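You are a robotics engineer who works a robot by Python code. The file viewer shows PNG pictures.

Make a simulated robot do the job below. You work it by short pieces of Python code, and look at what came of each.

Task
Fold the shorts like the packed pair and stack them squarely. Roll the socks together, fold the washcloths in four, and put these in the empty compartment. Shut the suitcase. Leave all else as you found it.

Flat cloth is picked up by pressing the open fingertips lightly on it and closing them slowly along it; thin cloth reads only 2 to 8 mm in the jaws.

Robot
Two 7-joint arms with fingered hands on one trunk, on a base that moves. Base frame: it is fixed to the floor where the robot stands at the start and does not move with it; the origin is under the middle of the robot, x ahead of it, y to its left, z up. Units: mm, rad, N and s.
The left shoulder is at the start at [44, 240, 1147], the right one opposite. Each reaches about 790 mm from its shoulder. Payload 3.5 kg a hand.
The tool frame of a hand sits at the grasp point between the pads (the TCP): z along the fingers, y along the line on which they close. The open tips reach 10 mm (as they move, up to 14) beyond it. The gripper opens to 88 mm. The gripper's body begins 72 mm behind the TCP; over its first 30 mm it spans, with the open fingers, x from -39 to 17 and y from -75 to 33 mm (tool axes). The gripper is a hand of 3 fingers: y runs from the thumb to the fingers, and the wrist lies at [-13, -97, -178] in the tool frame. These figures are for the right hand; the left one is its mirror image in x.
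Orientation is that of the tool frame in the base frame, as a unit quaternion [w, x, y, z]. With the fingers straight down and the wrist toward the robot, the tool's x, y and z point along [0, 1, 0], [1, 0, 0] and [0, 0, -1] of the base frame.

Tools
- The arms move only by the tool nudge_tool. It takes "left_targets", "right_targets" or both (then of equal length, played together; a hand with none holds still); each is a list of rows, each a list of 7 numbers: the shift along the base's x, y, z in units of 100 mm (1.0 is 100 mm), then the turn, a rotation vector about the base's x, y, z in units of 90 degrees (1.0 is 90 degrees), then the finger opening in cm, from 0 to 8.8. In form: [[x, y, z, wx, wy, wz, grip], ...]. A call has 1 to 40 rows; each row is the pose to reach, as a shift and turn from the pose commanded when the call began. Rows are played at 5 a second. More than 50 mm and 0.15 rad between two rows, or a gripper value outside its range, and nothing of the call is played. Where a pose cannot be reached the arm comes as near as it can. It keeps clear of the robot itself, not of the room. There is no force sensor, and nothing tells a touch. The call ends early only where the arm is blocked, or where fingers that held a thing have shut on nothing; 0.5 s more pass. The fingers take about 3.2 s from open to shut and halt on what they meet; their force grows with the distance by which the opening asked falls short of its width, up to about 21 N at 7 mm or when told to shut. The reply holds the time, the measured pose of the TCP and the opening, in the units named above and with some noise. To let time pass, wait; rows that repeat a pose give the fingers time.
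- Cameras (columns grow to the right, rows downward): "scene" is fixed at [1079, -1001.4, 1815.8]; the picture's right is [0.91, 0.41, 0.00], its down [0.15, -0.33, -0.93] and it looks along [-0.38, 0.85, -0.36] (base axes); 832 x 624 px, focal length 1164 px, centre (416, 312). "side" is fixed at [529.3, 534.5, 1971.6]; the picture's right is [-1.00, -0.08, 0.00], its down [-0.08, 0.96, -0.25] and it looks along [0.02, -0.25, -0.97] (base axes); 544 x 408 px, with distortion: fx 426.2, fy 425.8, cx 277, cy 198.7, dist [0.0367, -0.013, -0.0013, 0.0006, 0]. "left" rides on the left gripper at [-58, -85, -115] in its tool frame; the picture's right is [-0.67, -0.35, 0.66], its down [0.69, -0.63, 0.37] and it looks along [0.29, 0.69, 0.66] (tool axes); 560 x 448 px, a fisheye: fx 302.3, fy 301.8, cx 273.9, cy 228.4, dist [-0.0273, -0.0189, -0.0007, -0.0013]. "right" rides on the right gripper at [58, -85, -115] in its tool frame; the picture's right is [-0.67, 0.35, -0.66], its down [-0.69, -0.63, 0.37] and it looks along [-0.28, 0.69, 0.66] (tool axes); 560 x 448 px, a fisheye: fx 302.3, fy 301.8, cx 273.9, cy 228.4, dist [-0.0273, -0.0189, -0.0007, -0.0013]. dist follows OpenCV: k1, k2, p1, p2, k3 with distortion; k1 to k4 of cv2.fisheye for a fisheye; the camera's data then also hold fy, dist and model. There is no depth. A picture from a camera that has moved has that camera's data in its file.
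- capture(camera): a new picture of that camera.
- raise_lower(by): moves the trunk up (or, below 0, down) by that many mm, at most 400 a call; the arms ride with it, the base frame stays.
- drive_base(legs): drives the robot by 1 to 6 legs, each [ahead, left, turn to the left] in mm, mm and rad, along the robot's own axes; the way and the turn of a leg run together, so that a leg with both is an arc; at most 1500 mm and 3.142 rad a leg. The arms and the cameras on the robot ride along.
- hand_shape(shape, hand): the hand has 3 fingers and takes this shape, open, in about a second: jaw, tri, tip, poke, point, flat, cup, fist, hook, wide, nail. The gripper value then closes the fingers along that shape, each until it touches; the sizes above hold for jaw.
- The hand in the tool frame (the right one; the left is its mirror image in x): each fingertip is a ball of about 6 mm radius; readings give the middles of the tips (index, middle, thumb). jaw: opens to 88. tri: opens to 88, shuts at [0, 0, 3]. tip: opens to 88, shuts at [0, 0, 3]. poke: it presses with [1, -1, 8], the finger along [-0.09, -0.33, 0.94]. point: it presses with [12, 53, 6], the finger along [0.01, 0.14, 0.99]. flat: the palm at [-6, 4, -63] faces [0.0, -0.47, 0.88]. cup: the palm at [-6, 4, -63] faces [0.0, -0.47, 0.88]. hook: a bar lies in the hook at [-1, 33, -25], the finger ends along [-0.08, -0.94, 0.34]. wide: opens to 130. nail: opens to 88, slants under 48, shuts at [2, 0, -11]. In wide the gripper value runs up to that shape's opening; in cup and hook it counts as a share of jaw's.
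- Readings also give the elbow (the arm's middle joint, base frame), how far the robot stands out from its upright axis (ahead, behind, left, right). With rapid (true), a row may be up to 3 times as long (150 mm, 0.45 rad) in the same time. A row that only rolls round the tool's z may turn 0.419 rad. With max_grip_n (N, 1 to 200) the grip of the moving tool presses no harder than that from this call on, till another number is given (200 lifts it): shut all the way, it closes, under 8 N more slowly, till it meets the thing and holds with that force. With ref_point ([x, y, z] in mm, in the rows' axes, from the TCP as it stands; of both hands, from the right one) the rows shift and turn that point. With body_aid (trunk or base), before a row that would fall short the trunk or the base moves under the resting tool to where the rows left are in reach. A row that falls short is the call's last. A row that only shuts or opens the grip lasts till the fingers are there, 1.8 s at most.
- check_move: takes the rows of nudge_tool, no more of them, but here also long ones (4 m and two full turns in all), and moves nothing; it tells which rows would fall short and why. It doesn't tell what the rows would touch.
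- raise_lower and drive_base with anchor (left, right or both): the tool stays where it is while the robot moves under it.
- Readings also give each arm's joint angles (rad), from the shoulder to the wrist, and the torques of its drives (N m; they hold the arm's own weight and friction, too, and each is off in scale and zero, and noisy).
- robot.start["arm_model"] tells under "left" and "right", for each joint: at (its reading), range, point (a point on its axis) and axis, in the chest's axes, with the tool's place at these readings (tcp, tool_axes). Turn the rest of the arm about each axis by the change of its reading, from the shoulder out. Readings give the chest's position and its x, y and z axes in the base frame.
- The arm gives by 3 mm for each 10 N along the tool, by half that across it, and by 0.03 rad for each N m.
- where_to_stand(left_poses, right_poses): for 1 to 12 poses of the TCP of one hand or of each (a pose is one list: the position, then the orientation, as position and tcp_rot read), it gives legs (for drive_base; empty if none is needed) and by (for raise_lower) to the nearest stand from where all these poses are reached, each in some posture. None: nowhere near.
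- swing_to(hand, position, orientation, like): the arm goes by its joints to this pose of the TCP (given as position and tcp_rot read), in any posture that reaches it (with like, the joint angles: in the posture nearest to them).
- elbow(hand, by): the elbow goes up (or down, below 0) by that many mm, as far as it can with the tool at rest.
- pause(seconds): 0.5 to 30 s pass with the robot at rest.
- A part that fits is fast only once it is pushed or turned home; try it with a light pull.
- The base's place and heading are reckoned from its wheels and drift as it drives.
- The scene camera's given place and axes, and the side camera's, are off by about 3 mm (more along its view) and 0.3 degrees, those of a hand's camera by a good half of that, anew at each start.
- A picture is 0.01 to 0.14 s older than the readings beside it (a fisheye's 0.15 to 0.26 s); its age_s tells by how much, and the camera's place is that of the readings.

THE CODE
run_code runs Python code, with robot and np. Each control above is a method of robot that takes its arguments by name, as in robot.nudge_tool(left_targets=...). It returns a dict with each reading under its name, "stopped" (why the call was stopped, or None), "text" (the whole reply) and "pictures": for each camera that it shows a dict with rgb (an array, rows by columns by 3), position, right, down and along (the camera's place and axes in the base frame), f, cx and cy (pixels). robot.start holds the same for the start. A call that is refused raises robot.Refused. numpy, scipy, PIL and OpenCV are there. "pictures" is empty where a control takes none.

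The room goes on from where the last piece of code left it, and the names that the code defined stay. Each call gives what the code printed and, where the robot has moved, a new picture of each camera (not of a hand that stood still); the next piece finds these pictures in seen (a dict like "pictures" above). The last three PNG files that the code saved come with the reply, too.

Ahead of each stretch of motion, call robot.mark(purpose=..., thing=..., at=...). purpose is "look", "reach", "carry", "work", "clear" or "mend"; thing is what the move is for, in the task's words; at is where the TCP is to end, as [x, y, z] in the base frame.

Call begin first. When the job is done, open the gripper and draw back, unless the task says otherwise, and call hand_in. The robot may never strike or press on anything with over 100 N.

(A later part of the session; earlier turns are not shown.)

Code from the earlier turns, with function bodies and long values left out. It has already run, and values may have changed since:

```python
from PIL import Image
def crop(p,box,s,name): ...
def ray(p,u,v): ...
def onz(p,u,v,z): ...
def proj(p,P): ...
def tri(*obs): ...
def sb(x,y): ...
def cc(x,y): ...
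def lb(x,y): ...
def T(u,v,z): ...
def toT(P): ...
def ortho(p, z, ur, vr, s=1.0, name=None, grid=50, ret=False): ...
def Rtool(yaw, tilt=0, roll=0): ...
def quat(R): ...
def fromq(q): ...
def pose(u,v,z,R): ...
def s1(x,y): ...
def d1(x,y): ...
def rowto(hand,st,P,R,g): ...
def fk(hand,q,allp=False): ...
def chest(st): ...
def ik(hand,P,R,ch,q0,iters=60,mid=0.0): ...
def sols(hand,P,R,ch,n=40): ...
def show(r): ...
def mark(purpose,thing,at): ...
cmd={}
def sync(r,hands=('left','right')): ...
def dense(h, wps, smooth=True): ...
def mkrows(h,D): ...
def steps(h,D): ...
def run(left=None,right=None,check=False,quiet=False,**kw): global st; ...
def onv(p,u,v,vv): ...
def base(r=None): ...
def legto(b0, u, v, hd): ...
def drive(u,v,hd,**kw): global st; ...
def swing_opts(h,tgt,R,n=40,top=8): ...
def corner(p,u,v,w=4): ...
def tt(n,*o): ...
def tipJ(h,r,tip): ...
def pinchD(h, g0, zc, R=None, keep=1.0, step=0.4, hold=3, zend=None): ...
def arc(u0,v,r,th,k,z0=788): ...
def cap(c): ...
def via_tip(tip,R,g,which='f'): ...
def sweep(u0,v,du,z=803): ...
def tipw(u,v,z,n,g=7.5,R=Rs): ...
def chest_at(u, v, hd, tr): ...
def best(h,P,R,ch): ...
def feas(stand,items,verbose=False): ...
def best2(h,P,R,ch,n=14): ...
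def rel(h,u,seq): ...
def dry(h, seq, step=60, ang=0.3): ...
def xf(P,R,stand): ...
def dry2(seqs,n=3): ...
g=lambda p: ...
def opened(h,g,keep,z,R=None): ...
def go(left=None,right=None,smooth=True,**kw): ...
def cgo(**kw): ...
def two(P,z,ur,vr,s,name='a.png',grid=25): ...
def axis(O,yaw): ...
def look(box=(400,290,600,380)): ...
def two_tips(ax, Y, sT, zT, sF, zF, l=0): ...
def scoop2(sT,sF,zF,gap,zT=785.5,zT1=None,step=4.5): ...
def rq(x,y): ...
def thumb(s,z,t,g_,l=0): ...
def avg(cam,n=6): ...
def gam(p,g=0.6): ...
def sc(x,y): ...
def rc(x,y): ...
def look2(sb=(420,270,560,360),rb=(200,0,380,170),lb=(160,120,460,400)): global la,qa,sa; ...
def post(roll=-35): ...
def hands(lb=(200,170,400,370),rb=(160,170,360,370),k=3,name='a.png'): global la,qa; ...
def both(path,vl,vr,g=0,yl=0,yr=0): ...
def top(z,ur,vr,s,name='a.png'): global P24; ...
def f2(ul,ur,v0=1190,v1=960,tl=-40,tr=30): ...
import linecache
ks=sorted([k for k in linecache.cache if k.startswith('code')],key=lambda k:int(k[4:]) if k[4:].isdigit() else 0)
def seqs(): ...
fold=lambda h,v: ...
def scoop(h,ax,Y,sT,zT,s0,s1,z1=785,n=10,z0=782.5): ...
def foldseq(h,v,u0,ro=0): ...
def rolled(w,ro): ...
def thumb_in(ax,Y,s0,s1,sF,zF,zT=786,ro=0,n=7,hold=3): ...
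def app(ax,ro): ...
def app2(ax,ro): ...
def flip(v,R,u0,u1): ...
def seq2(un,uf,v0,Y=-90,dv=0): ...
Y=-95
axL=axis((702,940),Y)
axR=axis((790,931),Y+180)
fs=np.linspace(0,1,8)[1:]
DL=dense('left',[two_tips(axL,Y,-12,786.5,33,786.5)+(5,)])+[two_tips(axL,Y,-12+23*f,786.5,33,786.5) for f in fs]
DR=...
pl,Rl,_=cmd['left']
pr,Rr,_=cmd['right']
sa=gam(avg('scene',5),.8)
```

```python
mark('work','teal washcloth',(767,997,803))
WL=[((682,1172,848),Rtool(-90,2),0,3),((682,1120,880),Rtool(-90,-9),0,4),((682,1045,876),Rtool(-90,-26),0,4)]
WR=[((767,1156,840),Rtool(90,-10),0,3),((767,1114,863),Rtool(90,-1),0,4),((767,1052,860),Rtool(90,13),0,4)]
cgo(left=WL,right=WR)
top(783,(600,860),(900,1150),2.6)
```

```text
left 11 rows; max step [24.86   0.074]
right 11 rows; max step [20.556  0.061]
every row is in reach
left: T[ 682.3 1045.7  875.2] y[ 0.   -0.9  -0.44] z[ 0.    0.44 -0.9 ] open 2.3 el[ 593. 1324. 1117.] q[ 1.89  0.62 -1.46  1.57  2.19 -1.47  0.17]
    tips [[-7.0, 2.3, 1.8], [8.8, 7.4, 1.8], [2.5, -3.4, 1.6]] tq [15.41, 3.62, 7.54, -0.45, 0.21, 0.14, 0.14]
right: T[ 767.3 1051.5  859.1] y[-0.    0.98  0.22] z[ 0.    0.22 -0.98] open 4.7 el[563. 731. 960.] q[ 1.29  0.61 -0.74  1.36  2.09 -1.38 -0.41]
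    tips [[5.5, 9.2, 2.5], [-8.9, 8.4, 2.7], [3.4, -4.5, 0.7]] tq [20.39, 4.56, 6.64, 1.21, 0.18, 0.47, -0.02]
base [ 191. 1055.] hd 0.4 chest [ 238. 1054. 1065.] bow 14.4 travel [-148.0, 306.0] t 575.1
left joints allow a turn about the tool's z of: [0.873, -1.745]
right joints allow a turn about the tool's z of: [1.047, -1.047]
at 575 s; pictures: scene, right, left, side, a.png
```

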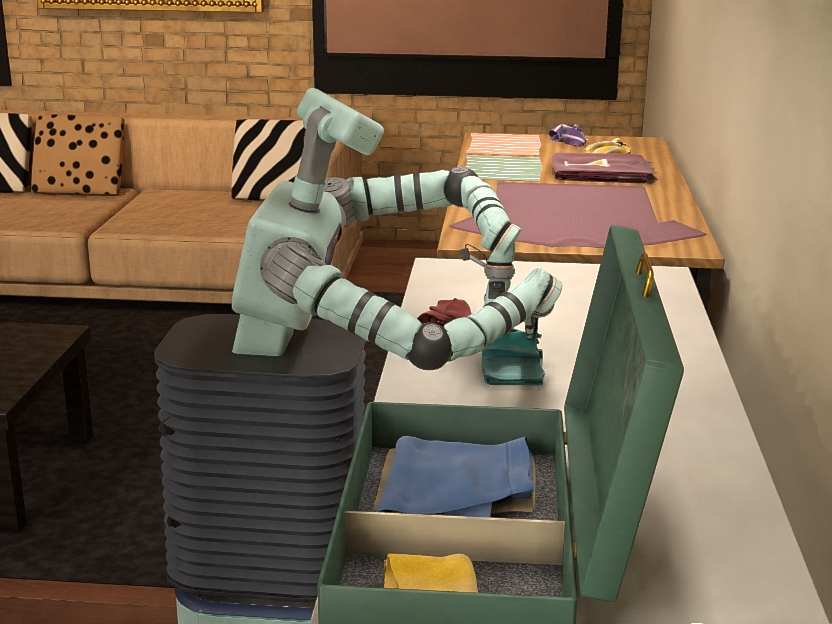

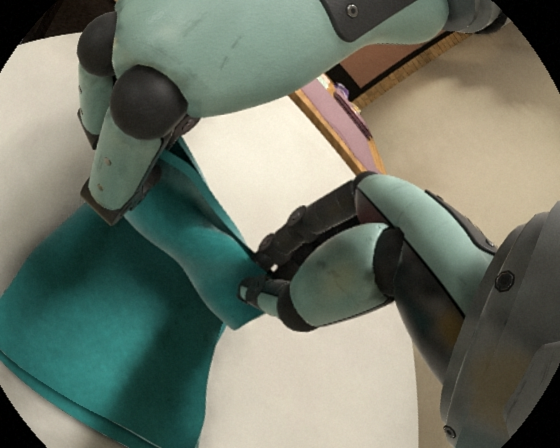

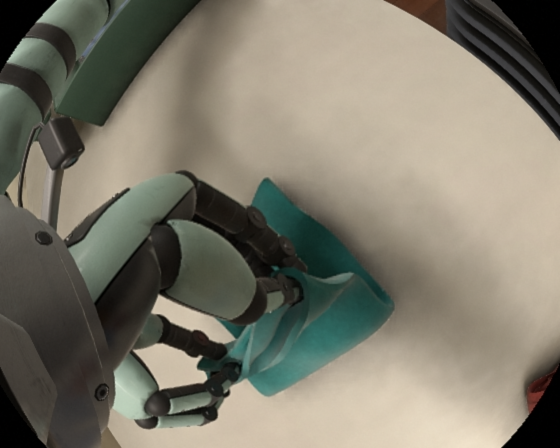

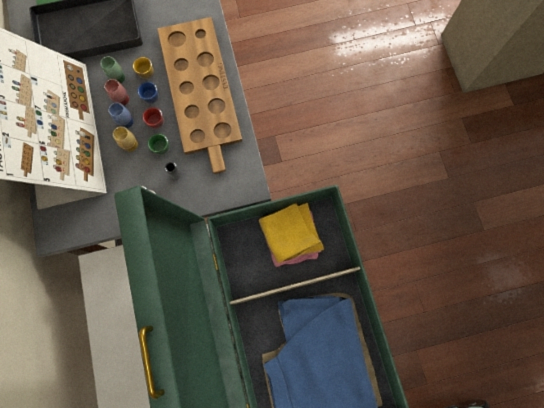

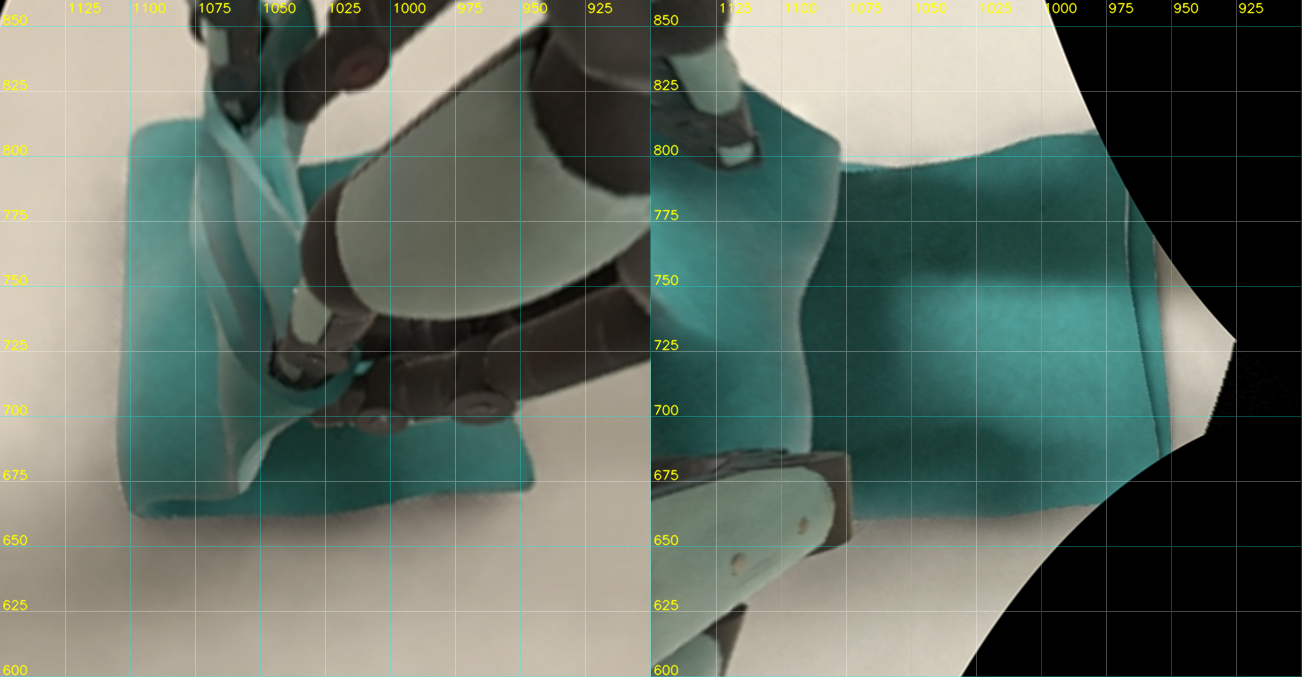

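```python
st=robot.elbow(hand='right',by=100);print(toT(st['right_elbow']).round(),st['stopped'])
WL=[((686,1003,852),Rtool(-90,-34),0,3),((689,980,824),Rtool(-90,-39),0,3),((690,974,800),Rtool(-90,-40),0,3)]
WR=[((771,1022,843),Rtool(94,20),0,3),((774,1005,822),Rtool(97,24),0,3),((775,1001,801),Rtool(97,25),0,3)]
cgo(left=WL,right=WR)
top(790,(600,860),(900,1150),2.6)
hands(lb=(160,190,440,448),rb=(60,130,340,388),k=3,name='b.png')
```

```text
[ 579.  713. 1064.] None
left 9 rows; max step [20.506  0.047]
right 9 rows; max step [14.62   0.047]
every row is in reach
left: T[689.3 973.  799.9] y[-0.   -0.76 -0.65] z[-0.    0.65 -0.76] open 1.1 el[ 581. 1186. 1071.] q[ 1.89  0.13 -1.59  1.01  2.22 -1.62  0.15]
    tips [[-5.3, 3.2, 1.6], [9.9, 5.5, 2.0], [2.5, -3.8, 1.2]] tq [14.3, 2.15, 4.8, -0.69, 0.55, 0.25, 0.24]
right: T[775.5 999.5 804.3] y[-0.11  0.9   0.43] z[-0.05  0.43 -0.9 ] open 4.9 el[551. 708. 950.] q[ 1.23  0.68 -0.87  1.1   2.58 -1.36 -1.  ]
    tips [[5.5, 9.2, 2.5], [-8.9, 8.4, 2.7], [2.2, -5.7, 0.5]] tq [14.19, 2.89, 1.49, 0.07, -0.81, -0.38, -0.09]
base [ 191. 1055.] hd 0.4 chest [ 237. 1053. 1065.] bow 14.3 travel [-148.0, 306.0] t 579.0
left joints allow a turn about the tool's z of: [0.349, -0.873]
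right joints allow a turn about the tool's z of: [0.873, -0.698]
at 579 s; pictures: scene, right, left, side, a.png, b.png
```

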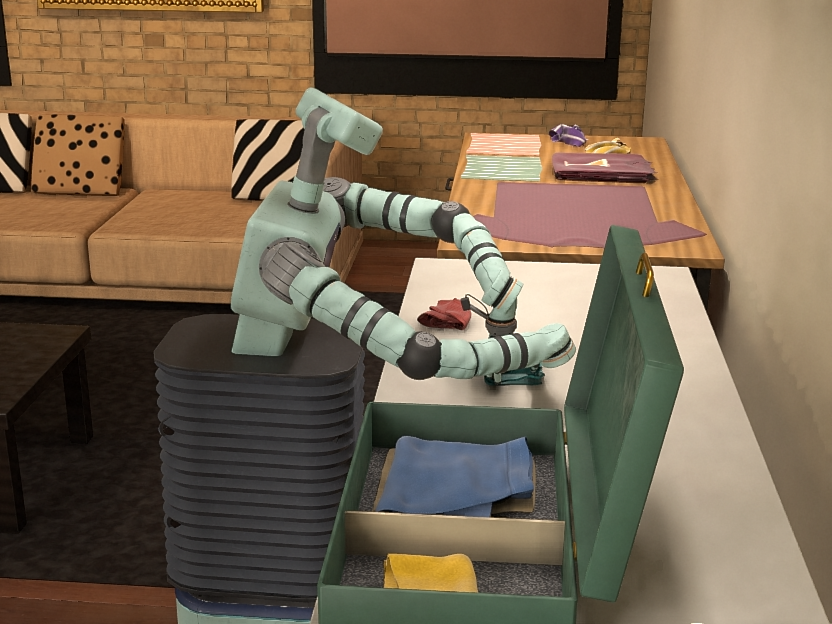

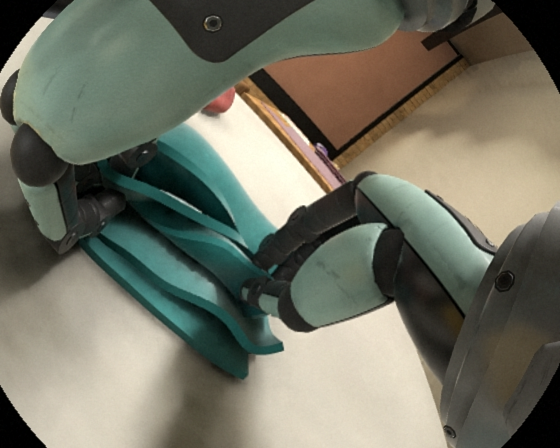

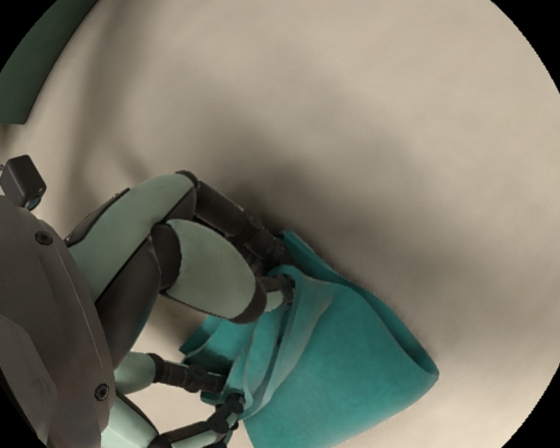

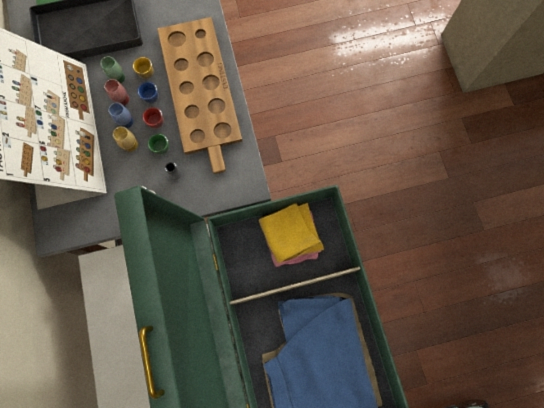

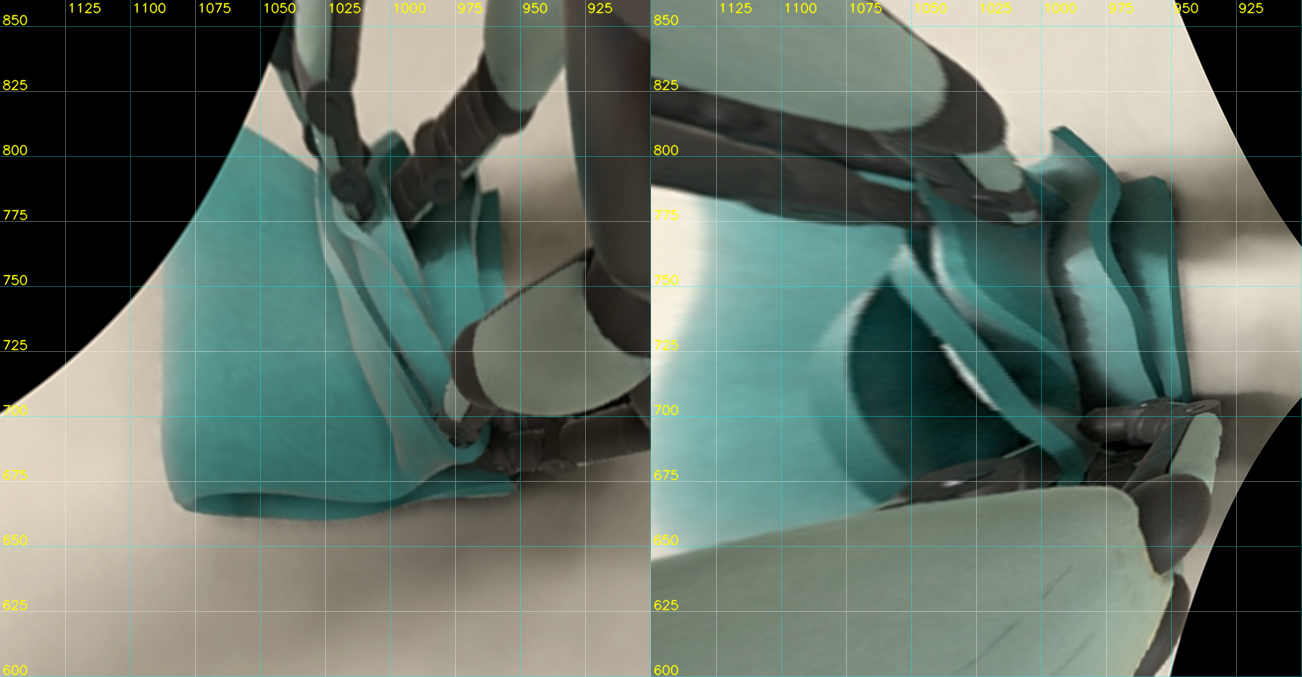

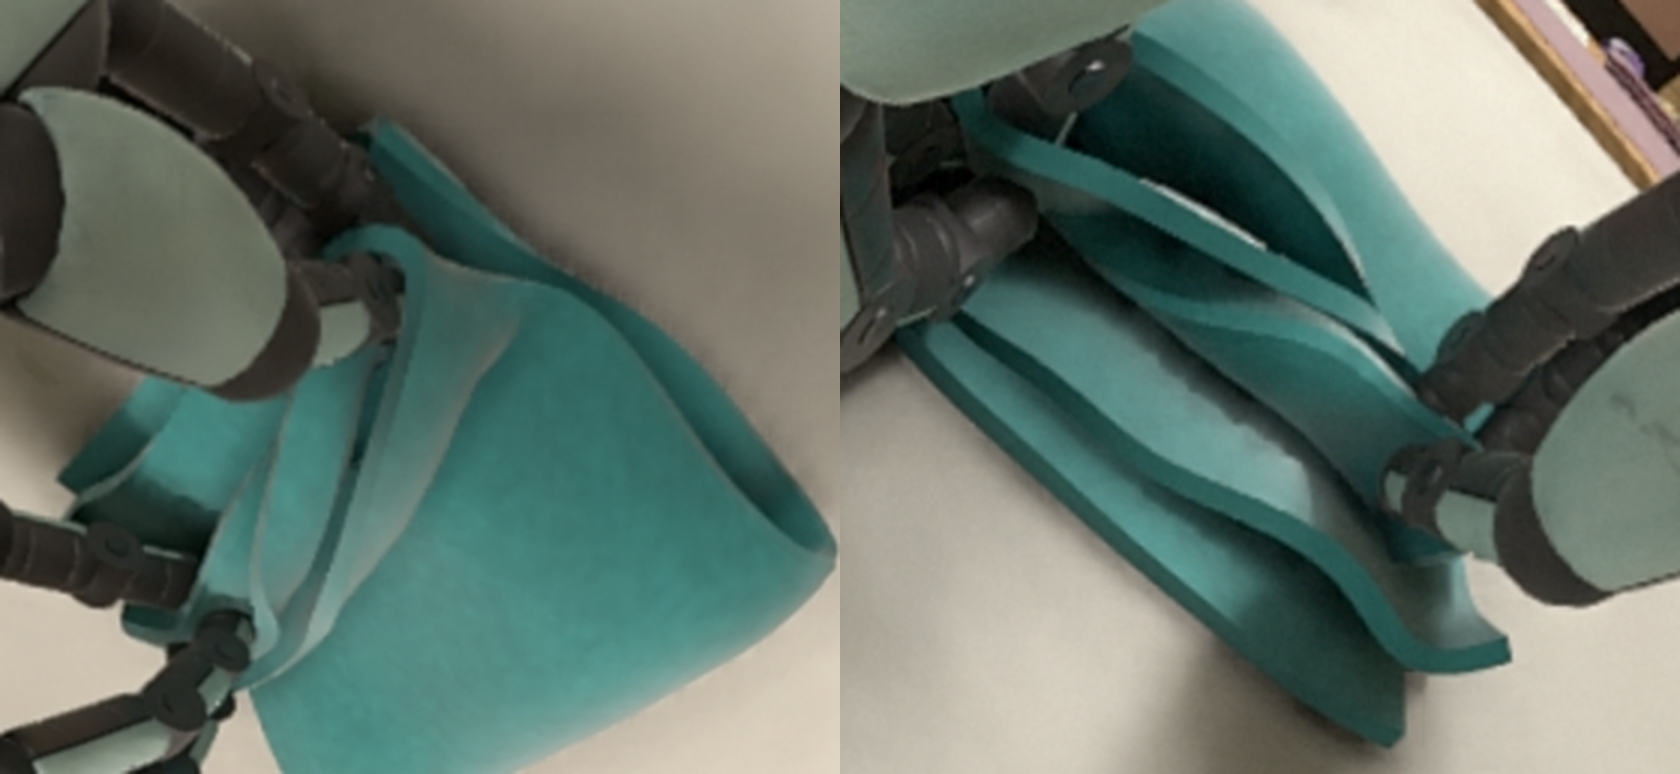

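```python
mark('clear','teal washcloth',(770,945,880))
d=axis((0,0),-90);e=axis((0,0),-85)
pl=np.array(cmd['left'][0]);pr=np.array(cmd['right'][0])
WL=[(pl+d(0,3),None,1.4,3),(pl+d(3,7),None,2.2,3),(pl+d(28,16),Rtool(-90,-34),2.4,4),(pl+d(24,70),Rtool(-82,-18),3.0,4),((610,1160,920),Rtool(-35,-8),5.0,8)]
WR=[(pr+e(1,7),Rtool(97,22),1.2,3),(pr+e(3,10),Rtool(97,17),2.2,3),(pr+e(52,10),Rtool(97,10),2.2,4),(pr+e(54,62),Rtool(94,0),3.2,4),((735,1045,875),Rtool(90,-14),4.8,8)]
cgo(left=WL,right=WR)
top(795,(620,860),(900,1130),3)
crop(gam(avg('scene',4),.8),(440,290,580,410),8,'b.png')
```

```text
left 22 rows; max step [41.685  0.105]
right 22 rows; max step [19.814  0.046]
every row is in reach
left: T[ 609.4 1161.4  919.7] y[ 0.81 -0.57 -0.14] z[-0.12  0.07 -0.99] open 48.1 el[ 497. 1485. 1185.] q[ 2.04  1.28 -1.61  2.39  1.66 -1.16  1.37]
    tips [[-5.1, 30.2, 2.9], [10.6, 30.2, 2.4], [0.0, -30.7, 1.9]] tq [10.7, 0.91, 5.73, -2.61, -0.15, 0.0, 0.08]
right: T[ 735.3 1045.4  874.1] y[-0.    0.97 -0.24] z[ 0.   -0.24 -0.97] open 46.3 el[ 590.  750. 1069.] q[ 1.69  0.69 -1.23  1.44  2.15 -1.45 -0.08]
    tips [[5.0, 29.2, 2.7], [-9.2, 30.4, 2.9], [0.3, -30.5, 1.9]] tq [21.47, 3.74, 7.37, -0.86, 0.22, 0.19, 0.01]
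base [ 191. 1055.] hd 0.4 chest [ 237. 1055. 1066.] bow 14.4 travel [-148.0, 306.0] t 584.0
left joints allow a turn about the tool's z of: [1.745, -2.094]
right joints allow a turn about the tool's z of: [2.094, -1.047]
at 584 s; pictures: scene, right, left, side, a.png, b.png
```

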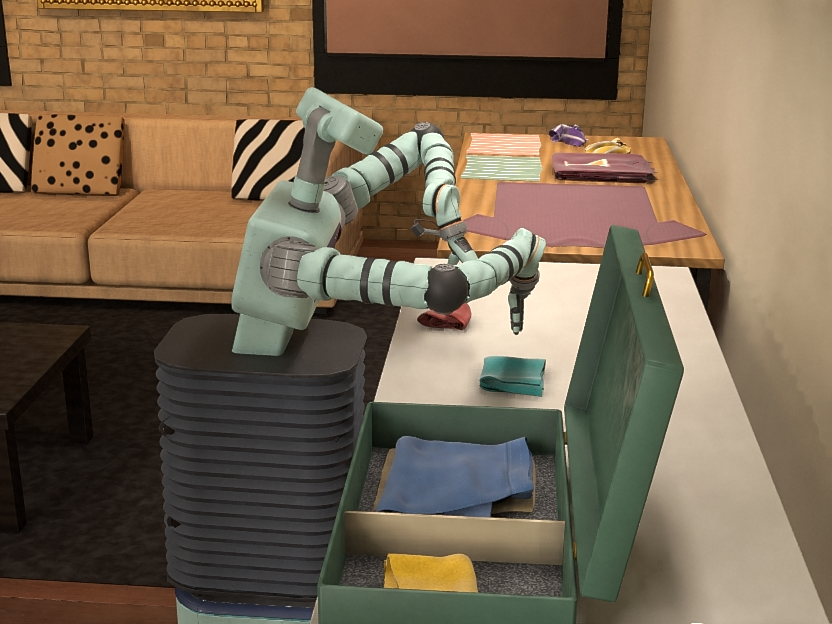

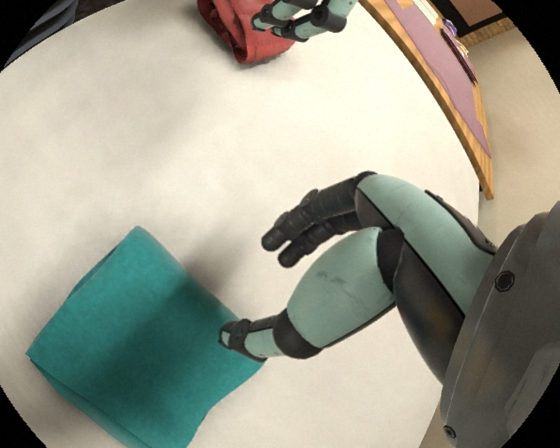

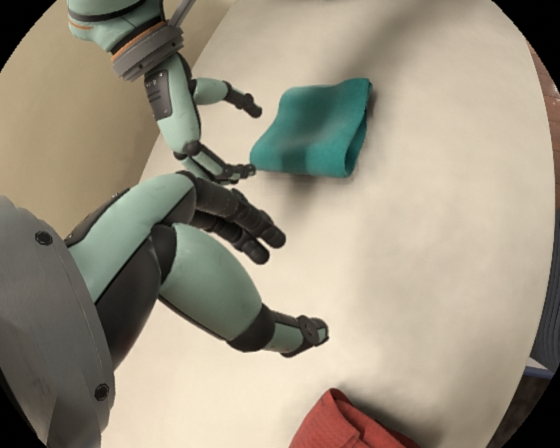

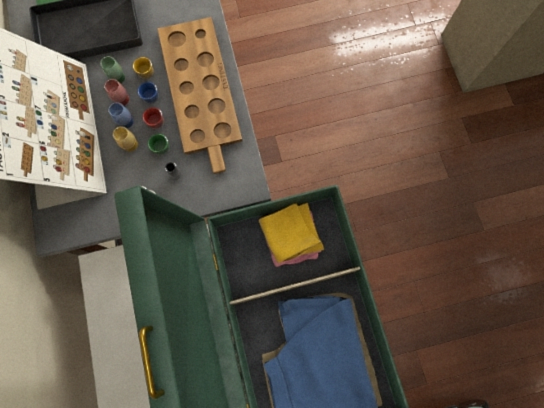

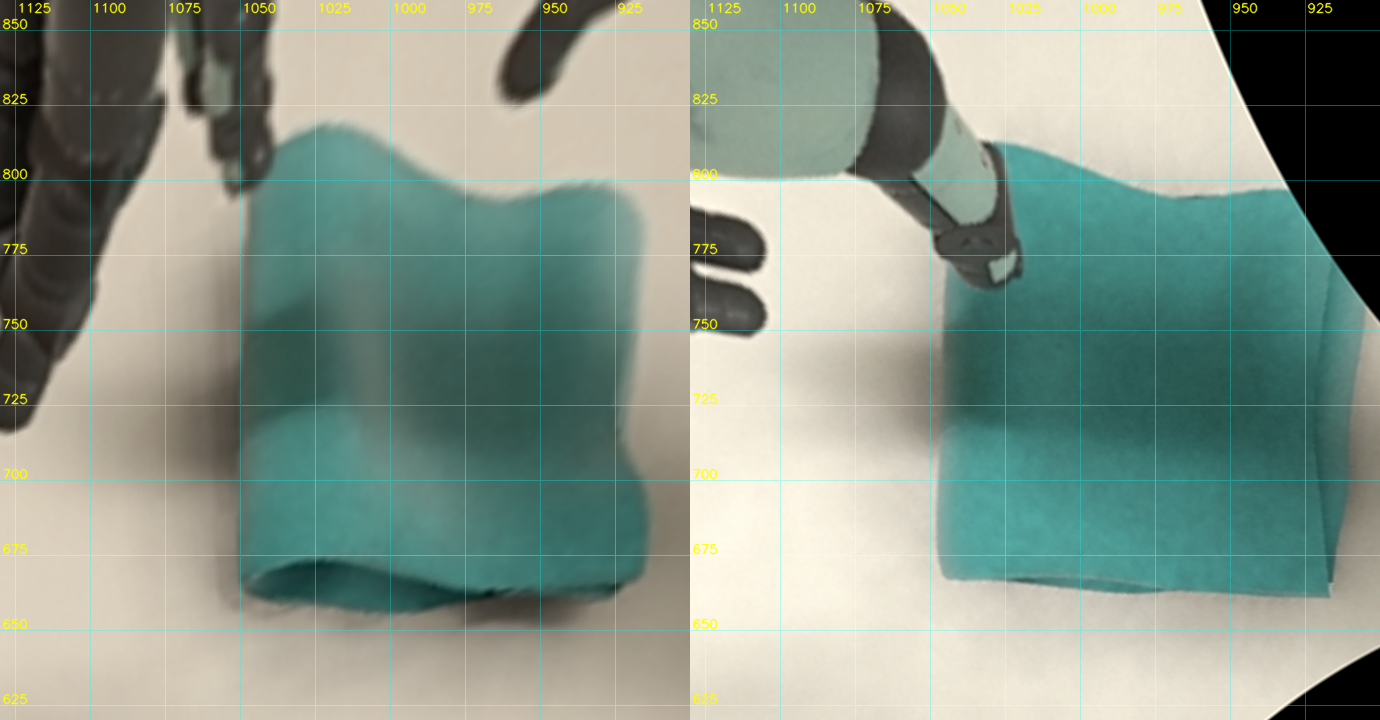

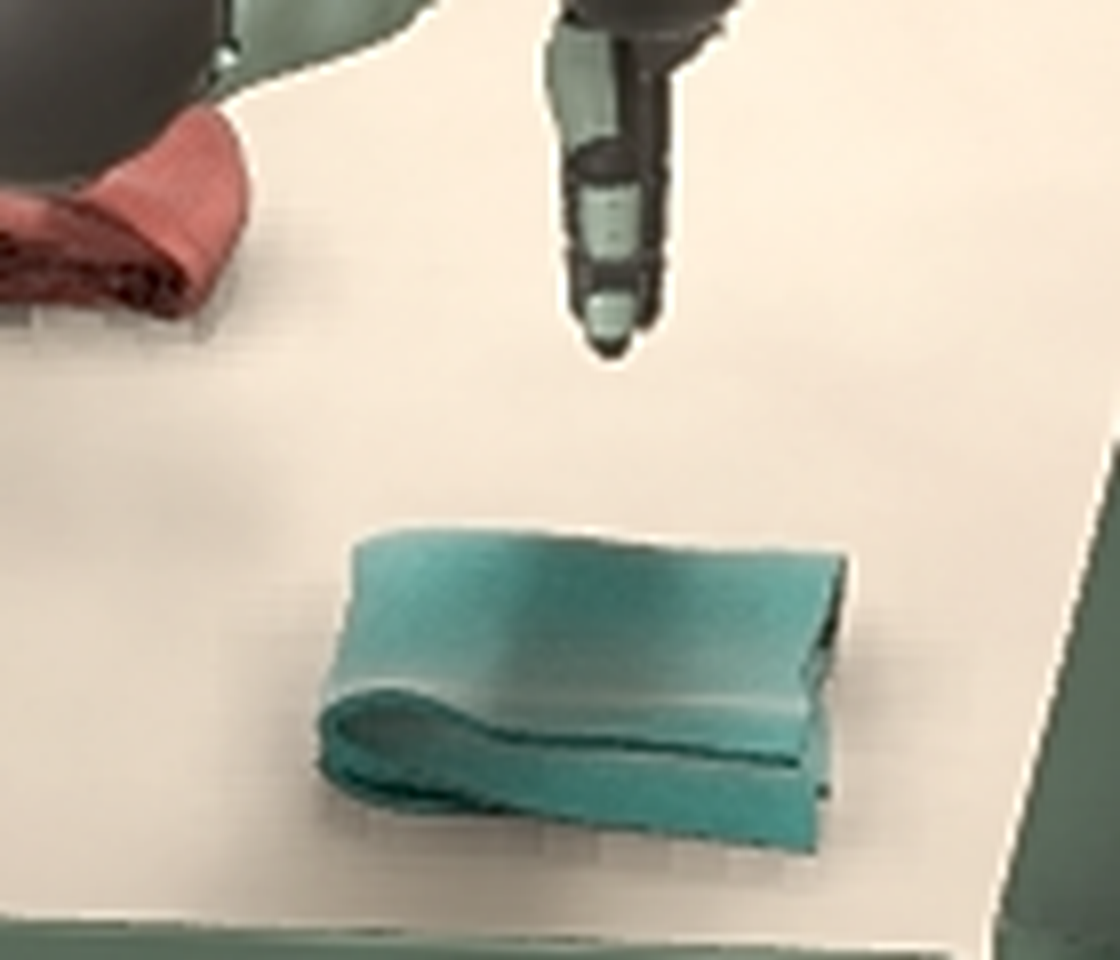

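```python
sa=gam(avg('scene',8),.6)
crop(sa,(405,285,485,345),13,'a.png')
la=gam(avg('left',3),.6);qa=gam(avg('right',3),.6)
a=Image.fromarray(la['rgb']).crop((270,370,440,448)).resize((850,390),Image.LANCZOS)
b=Image.fromarray(qa['rgb']).crop((170,0,340,78)).resize((850,390),Image.LANCZOS)
Image.fromarray(np.vstack([np.array(a),np.array(b)])).save('b.png')
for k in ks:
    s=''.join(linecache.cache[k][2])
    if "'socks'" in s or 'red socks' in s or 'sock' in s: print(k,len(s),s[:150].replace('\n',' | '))
```

```text
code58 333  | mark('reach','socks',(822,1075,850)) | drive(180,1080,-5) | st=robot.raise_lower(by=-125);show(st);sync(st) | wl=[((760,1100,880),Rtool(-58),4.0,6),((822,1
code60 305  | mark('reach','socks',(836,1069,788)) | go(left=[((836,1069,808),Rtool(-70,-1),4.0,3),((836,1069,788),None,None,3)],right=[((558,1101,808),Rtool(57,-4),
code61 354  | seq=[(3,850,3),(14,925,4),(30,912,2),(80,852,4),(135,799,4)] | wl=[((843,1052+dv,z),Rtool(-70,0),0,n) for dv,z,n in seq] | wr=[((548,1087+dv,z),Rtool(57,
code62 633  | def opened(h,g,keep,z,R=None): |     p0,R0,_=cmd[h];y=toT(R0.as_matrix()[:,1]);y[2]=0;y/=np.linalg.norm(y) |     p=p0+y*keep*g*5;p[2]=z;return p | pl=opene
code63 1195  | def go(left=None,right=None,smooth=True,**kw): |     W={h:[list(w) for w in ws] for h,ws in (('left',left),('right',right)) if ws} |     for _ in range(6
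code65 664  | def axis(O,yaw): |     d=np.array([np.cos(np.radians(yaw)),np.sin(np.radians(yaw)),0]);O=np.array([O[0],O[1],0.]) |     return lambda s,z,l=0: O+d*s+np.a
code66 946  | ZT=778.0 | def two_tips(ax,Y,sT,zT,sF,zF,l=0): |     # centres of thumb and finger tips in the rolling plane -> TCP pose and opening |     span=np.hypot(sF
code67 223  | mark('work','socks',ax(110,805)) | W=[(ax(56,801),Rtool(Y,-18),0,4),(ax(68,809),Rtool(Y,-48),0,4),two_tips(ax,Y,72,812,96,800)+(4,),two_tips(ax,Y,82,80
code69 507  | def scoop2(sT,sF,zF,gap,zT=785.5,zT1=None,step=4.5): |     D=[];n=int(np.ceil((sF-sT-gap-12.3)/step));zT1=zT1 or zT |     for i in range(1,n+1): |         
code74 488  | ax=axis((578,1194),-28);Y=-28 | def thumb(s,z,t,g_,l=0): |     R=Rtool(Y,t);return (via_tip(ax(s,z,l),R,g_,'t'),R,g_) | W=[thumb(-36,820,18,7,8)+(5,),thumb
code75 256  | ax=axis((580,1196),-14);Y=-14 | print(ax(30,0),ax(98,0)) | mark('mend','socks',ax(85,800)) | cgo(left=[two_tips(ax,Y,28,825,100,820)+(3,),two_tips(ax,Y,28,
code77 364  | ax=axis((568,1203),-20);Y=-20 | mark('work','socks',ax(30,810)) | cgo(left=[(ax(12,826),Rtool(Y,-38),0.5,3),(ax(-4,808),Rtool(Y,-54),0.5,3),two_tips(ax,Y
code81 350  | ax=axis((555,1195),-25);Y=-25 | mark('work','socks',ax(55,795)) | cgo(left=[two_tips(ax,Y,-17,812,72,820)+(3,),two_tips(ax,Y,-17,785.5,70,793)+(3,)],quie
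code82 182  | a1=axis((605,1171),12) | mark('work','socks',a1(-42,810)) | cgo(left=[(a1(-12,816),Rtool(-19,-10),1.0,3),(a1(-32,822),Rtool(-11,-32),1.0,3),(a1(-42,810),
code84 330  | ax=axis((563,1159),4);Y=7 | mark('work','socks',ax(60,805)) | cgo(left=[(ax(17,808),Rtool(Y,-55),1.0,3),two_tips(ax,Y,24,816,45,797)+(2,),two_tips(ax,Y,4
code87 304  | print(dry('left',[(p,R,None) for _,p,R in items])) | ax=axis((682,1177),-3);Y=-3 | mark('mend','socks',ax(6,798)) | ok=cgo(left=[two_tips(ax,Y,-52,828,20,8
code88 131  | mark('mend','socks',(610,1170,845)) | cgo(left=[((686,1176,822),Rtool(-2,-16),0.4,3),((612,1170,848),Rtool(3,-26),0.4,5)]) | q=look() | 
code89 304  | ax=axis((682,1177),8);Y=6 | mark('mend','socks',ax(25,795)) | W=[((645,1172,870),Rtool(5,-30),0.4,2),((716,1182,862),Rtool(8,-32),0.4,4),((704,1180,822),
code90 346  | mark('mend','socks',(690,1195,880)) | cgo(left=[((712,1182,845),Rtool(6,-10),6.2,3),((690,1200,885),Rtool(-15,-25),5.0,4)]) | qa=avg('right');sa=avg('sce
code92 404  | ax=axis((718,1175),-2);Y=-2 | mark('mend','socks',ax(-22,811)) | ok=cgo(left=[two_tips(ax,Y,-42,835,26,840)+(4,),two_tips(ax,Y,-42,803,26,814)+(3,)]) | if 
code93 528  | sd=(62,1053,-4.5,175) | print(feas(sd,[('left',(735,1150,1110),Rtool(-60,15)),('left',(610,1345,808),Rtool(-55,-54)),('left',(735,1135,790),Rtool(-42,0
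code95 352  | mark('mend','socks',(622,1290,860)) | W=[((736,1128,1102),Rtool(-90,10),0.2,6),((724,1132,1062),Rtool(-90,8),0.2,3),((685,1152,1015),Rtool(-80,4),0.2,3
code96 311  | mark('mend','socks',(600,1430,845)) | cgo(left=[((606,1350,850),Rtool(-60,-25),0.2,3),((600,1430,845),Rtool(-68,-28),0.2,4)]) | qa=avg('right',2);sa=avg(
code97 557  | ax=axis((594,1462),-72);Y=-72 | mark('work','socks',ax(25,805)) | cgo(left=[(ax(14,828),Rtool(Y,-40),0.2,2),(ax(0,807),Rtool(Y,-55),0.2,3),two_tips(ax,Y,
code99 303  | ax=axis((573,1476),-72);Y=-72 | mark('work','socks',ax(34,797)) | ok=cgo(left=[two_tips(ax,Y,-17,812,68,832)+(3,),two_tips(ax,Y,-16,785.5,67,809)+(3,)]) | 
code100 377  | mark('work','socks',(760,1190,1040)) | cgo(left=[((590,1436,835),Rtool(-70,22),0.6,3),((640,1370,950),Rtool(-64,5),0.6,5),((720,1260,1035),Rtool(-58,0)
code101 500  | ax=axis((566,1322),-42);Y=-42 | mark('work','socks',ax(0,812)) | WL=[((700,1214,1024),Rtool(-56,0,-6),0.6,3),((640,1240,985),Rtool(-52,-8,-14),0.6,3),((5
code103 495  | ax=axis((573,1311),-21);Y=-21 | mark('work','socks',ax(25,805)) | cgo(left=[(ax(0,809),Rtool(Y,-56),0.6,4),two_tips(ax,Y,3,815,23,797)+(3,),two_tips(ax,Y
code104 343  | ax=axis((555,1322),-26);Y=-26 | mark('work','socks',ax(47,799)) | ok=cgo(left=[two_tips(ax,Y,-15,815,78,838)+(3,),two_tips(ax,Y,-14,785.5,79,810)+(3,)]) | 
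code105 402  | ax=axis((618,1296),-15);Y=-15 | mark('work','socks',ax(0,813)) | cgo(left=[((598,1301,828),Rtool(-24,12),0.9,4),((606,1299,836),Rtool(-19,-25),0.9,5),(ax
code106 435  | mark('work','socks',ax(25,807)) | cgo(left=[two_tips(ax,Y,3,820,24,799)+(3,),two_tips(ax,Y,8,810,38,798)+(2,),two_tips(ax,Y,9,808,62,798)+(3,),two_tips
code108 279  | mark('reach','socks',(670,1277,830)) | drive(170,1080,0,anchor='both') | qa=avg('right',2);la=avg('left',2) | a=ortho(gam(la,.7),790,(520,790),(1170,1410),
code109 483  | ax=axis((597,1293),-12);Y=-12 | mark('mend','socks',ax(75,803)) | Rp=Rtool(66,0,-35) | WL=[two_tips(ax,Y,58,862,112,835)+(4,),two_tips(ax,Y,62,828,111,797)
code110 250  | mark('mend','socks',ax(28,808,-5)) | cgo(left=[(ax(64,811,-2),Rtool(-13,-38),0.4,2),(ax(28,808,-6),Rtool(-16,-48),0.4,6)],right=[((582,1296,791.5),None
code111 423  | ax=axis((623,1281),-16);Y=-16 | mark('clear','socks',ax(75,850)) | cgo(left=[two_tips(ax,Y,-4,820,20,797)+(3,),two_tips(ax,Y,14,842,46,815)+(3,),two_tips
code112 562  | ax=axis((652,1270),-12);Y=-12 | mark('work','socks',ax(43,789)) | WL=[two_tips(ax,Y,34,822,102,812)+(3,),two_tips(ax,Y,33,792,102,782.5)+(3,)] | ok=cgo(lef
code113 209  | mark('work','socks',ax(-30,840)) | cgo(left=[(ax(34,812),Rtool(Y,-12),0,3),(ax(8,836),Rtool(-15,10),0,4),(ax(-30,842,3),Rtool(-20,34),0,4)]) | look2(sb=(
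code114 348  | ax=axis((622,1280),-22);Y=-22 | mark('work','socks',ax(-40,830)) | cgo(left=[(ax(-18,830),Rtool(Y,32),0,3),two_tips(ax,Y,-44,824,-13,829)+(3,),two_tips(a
at 584 s; pictures: a.png, b.png
```

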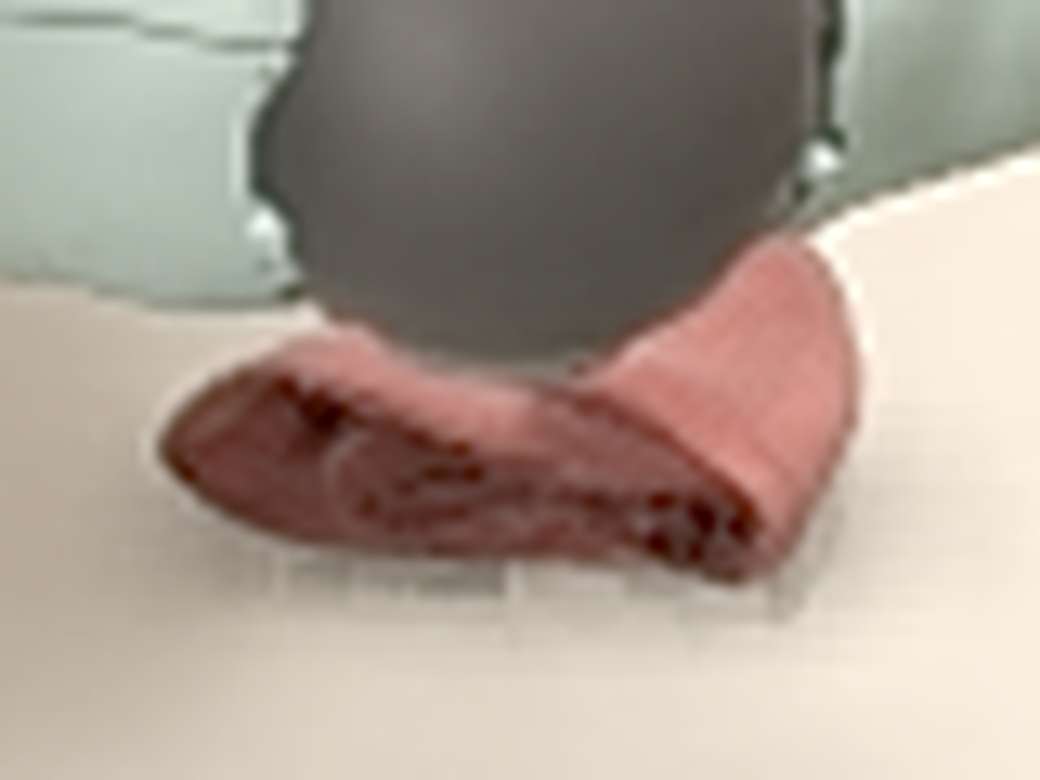

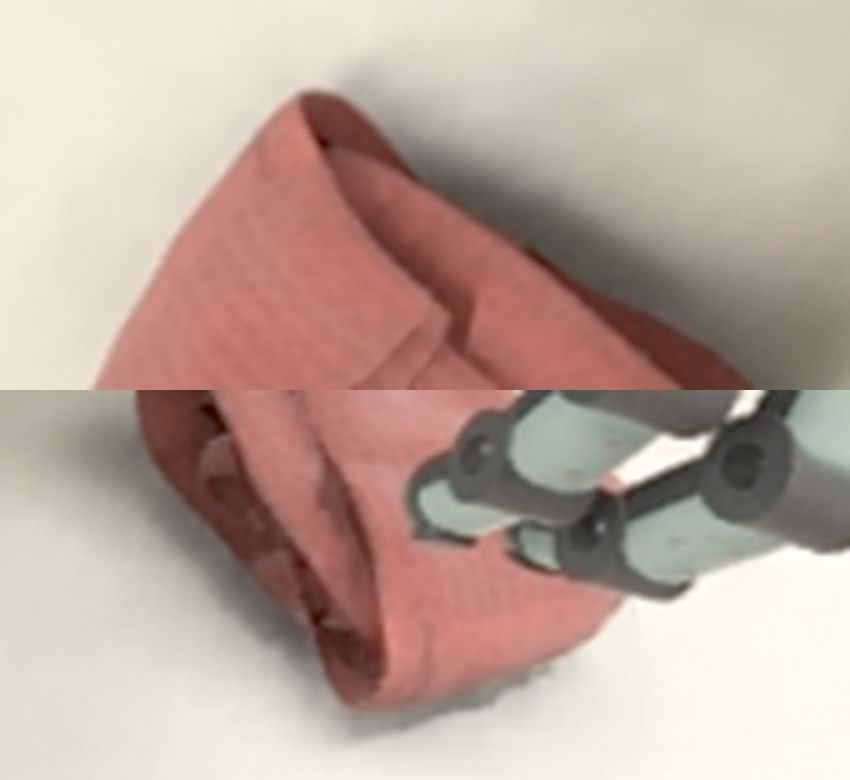

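```python
YR=89;axR=axis((731,1047),YR)
mark('reach','socks',(600,1292,805))
ok=cgo(left=[((612,1288,885),Rtool(-18,-18),5.0,8)],right=[two_tips(axR,YR,-49,826,13,808)+(8,)])
L3=gam(avg('left',4),.6);R3=gam(avg('right',3),.6);S3=gam(avg('scene',6),.6)
crop(L3,(230,200,480,448),4,'a.png')
ortho(L3,808,(480,680),(1210,1390),5,'b.png',grid=20)
crop(S3,(405,285,485,345),13,'c.png')
```

```text
left 8 rows; max step [16.589  0.043]
right 8 rows; max step [7.166 0.005]
every row is in reach
left: T[ 611.7 1288.8  885. ] y[ 0.9  -0.29 -0.31] z[-0.3   0.09 -0.95] open 48.1 el[ 428. 1544. 1167.] q[ 1.94  1.58 -1.71  2.34  1.79 -1.24  1.24]
    tips [[-5.1, 30.2, 2.9], [10.6, 30.2, 2.4], [0.0, -30.7, 1.9]] tq [9.29, 0.51, 6.19, -1.68, -0.07, -0.01, 0.12]
right: T[ 730.4 1030.4  820.3] y[ 0.02  0.96 -0.28] z[-0.   -0.28 -0.96] open 50.9 el[ 586.  742. 1042.] q[ 1.6   0.68 -1.27  1.47  2.04 -1.39 -0.08]
    tips [[5.0, 31.9, 2.7], [-9.1, 32.2, 3.0], [0.2, -32.2, 3.3]] tq [20.36, 3.84, 7.49, -0.61, 0.14, 0.17, -0.05]
base [ 191. 1055.] hd 0.4 chest [ 237. 1055. 1066.] bow 14.3 travel [-148.0, 306.0] t 586.8
left joints allow a turn about the tool's z of: [1.396, -1.92]
right joints allow a turn about the tool's z of: [2.443, -1.222]
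at 587 s; pictures: scene, right, left, side, a.png, b.png, c.png
```

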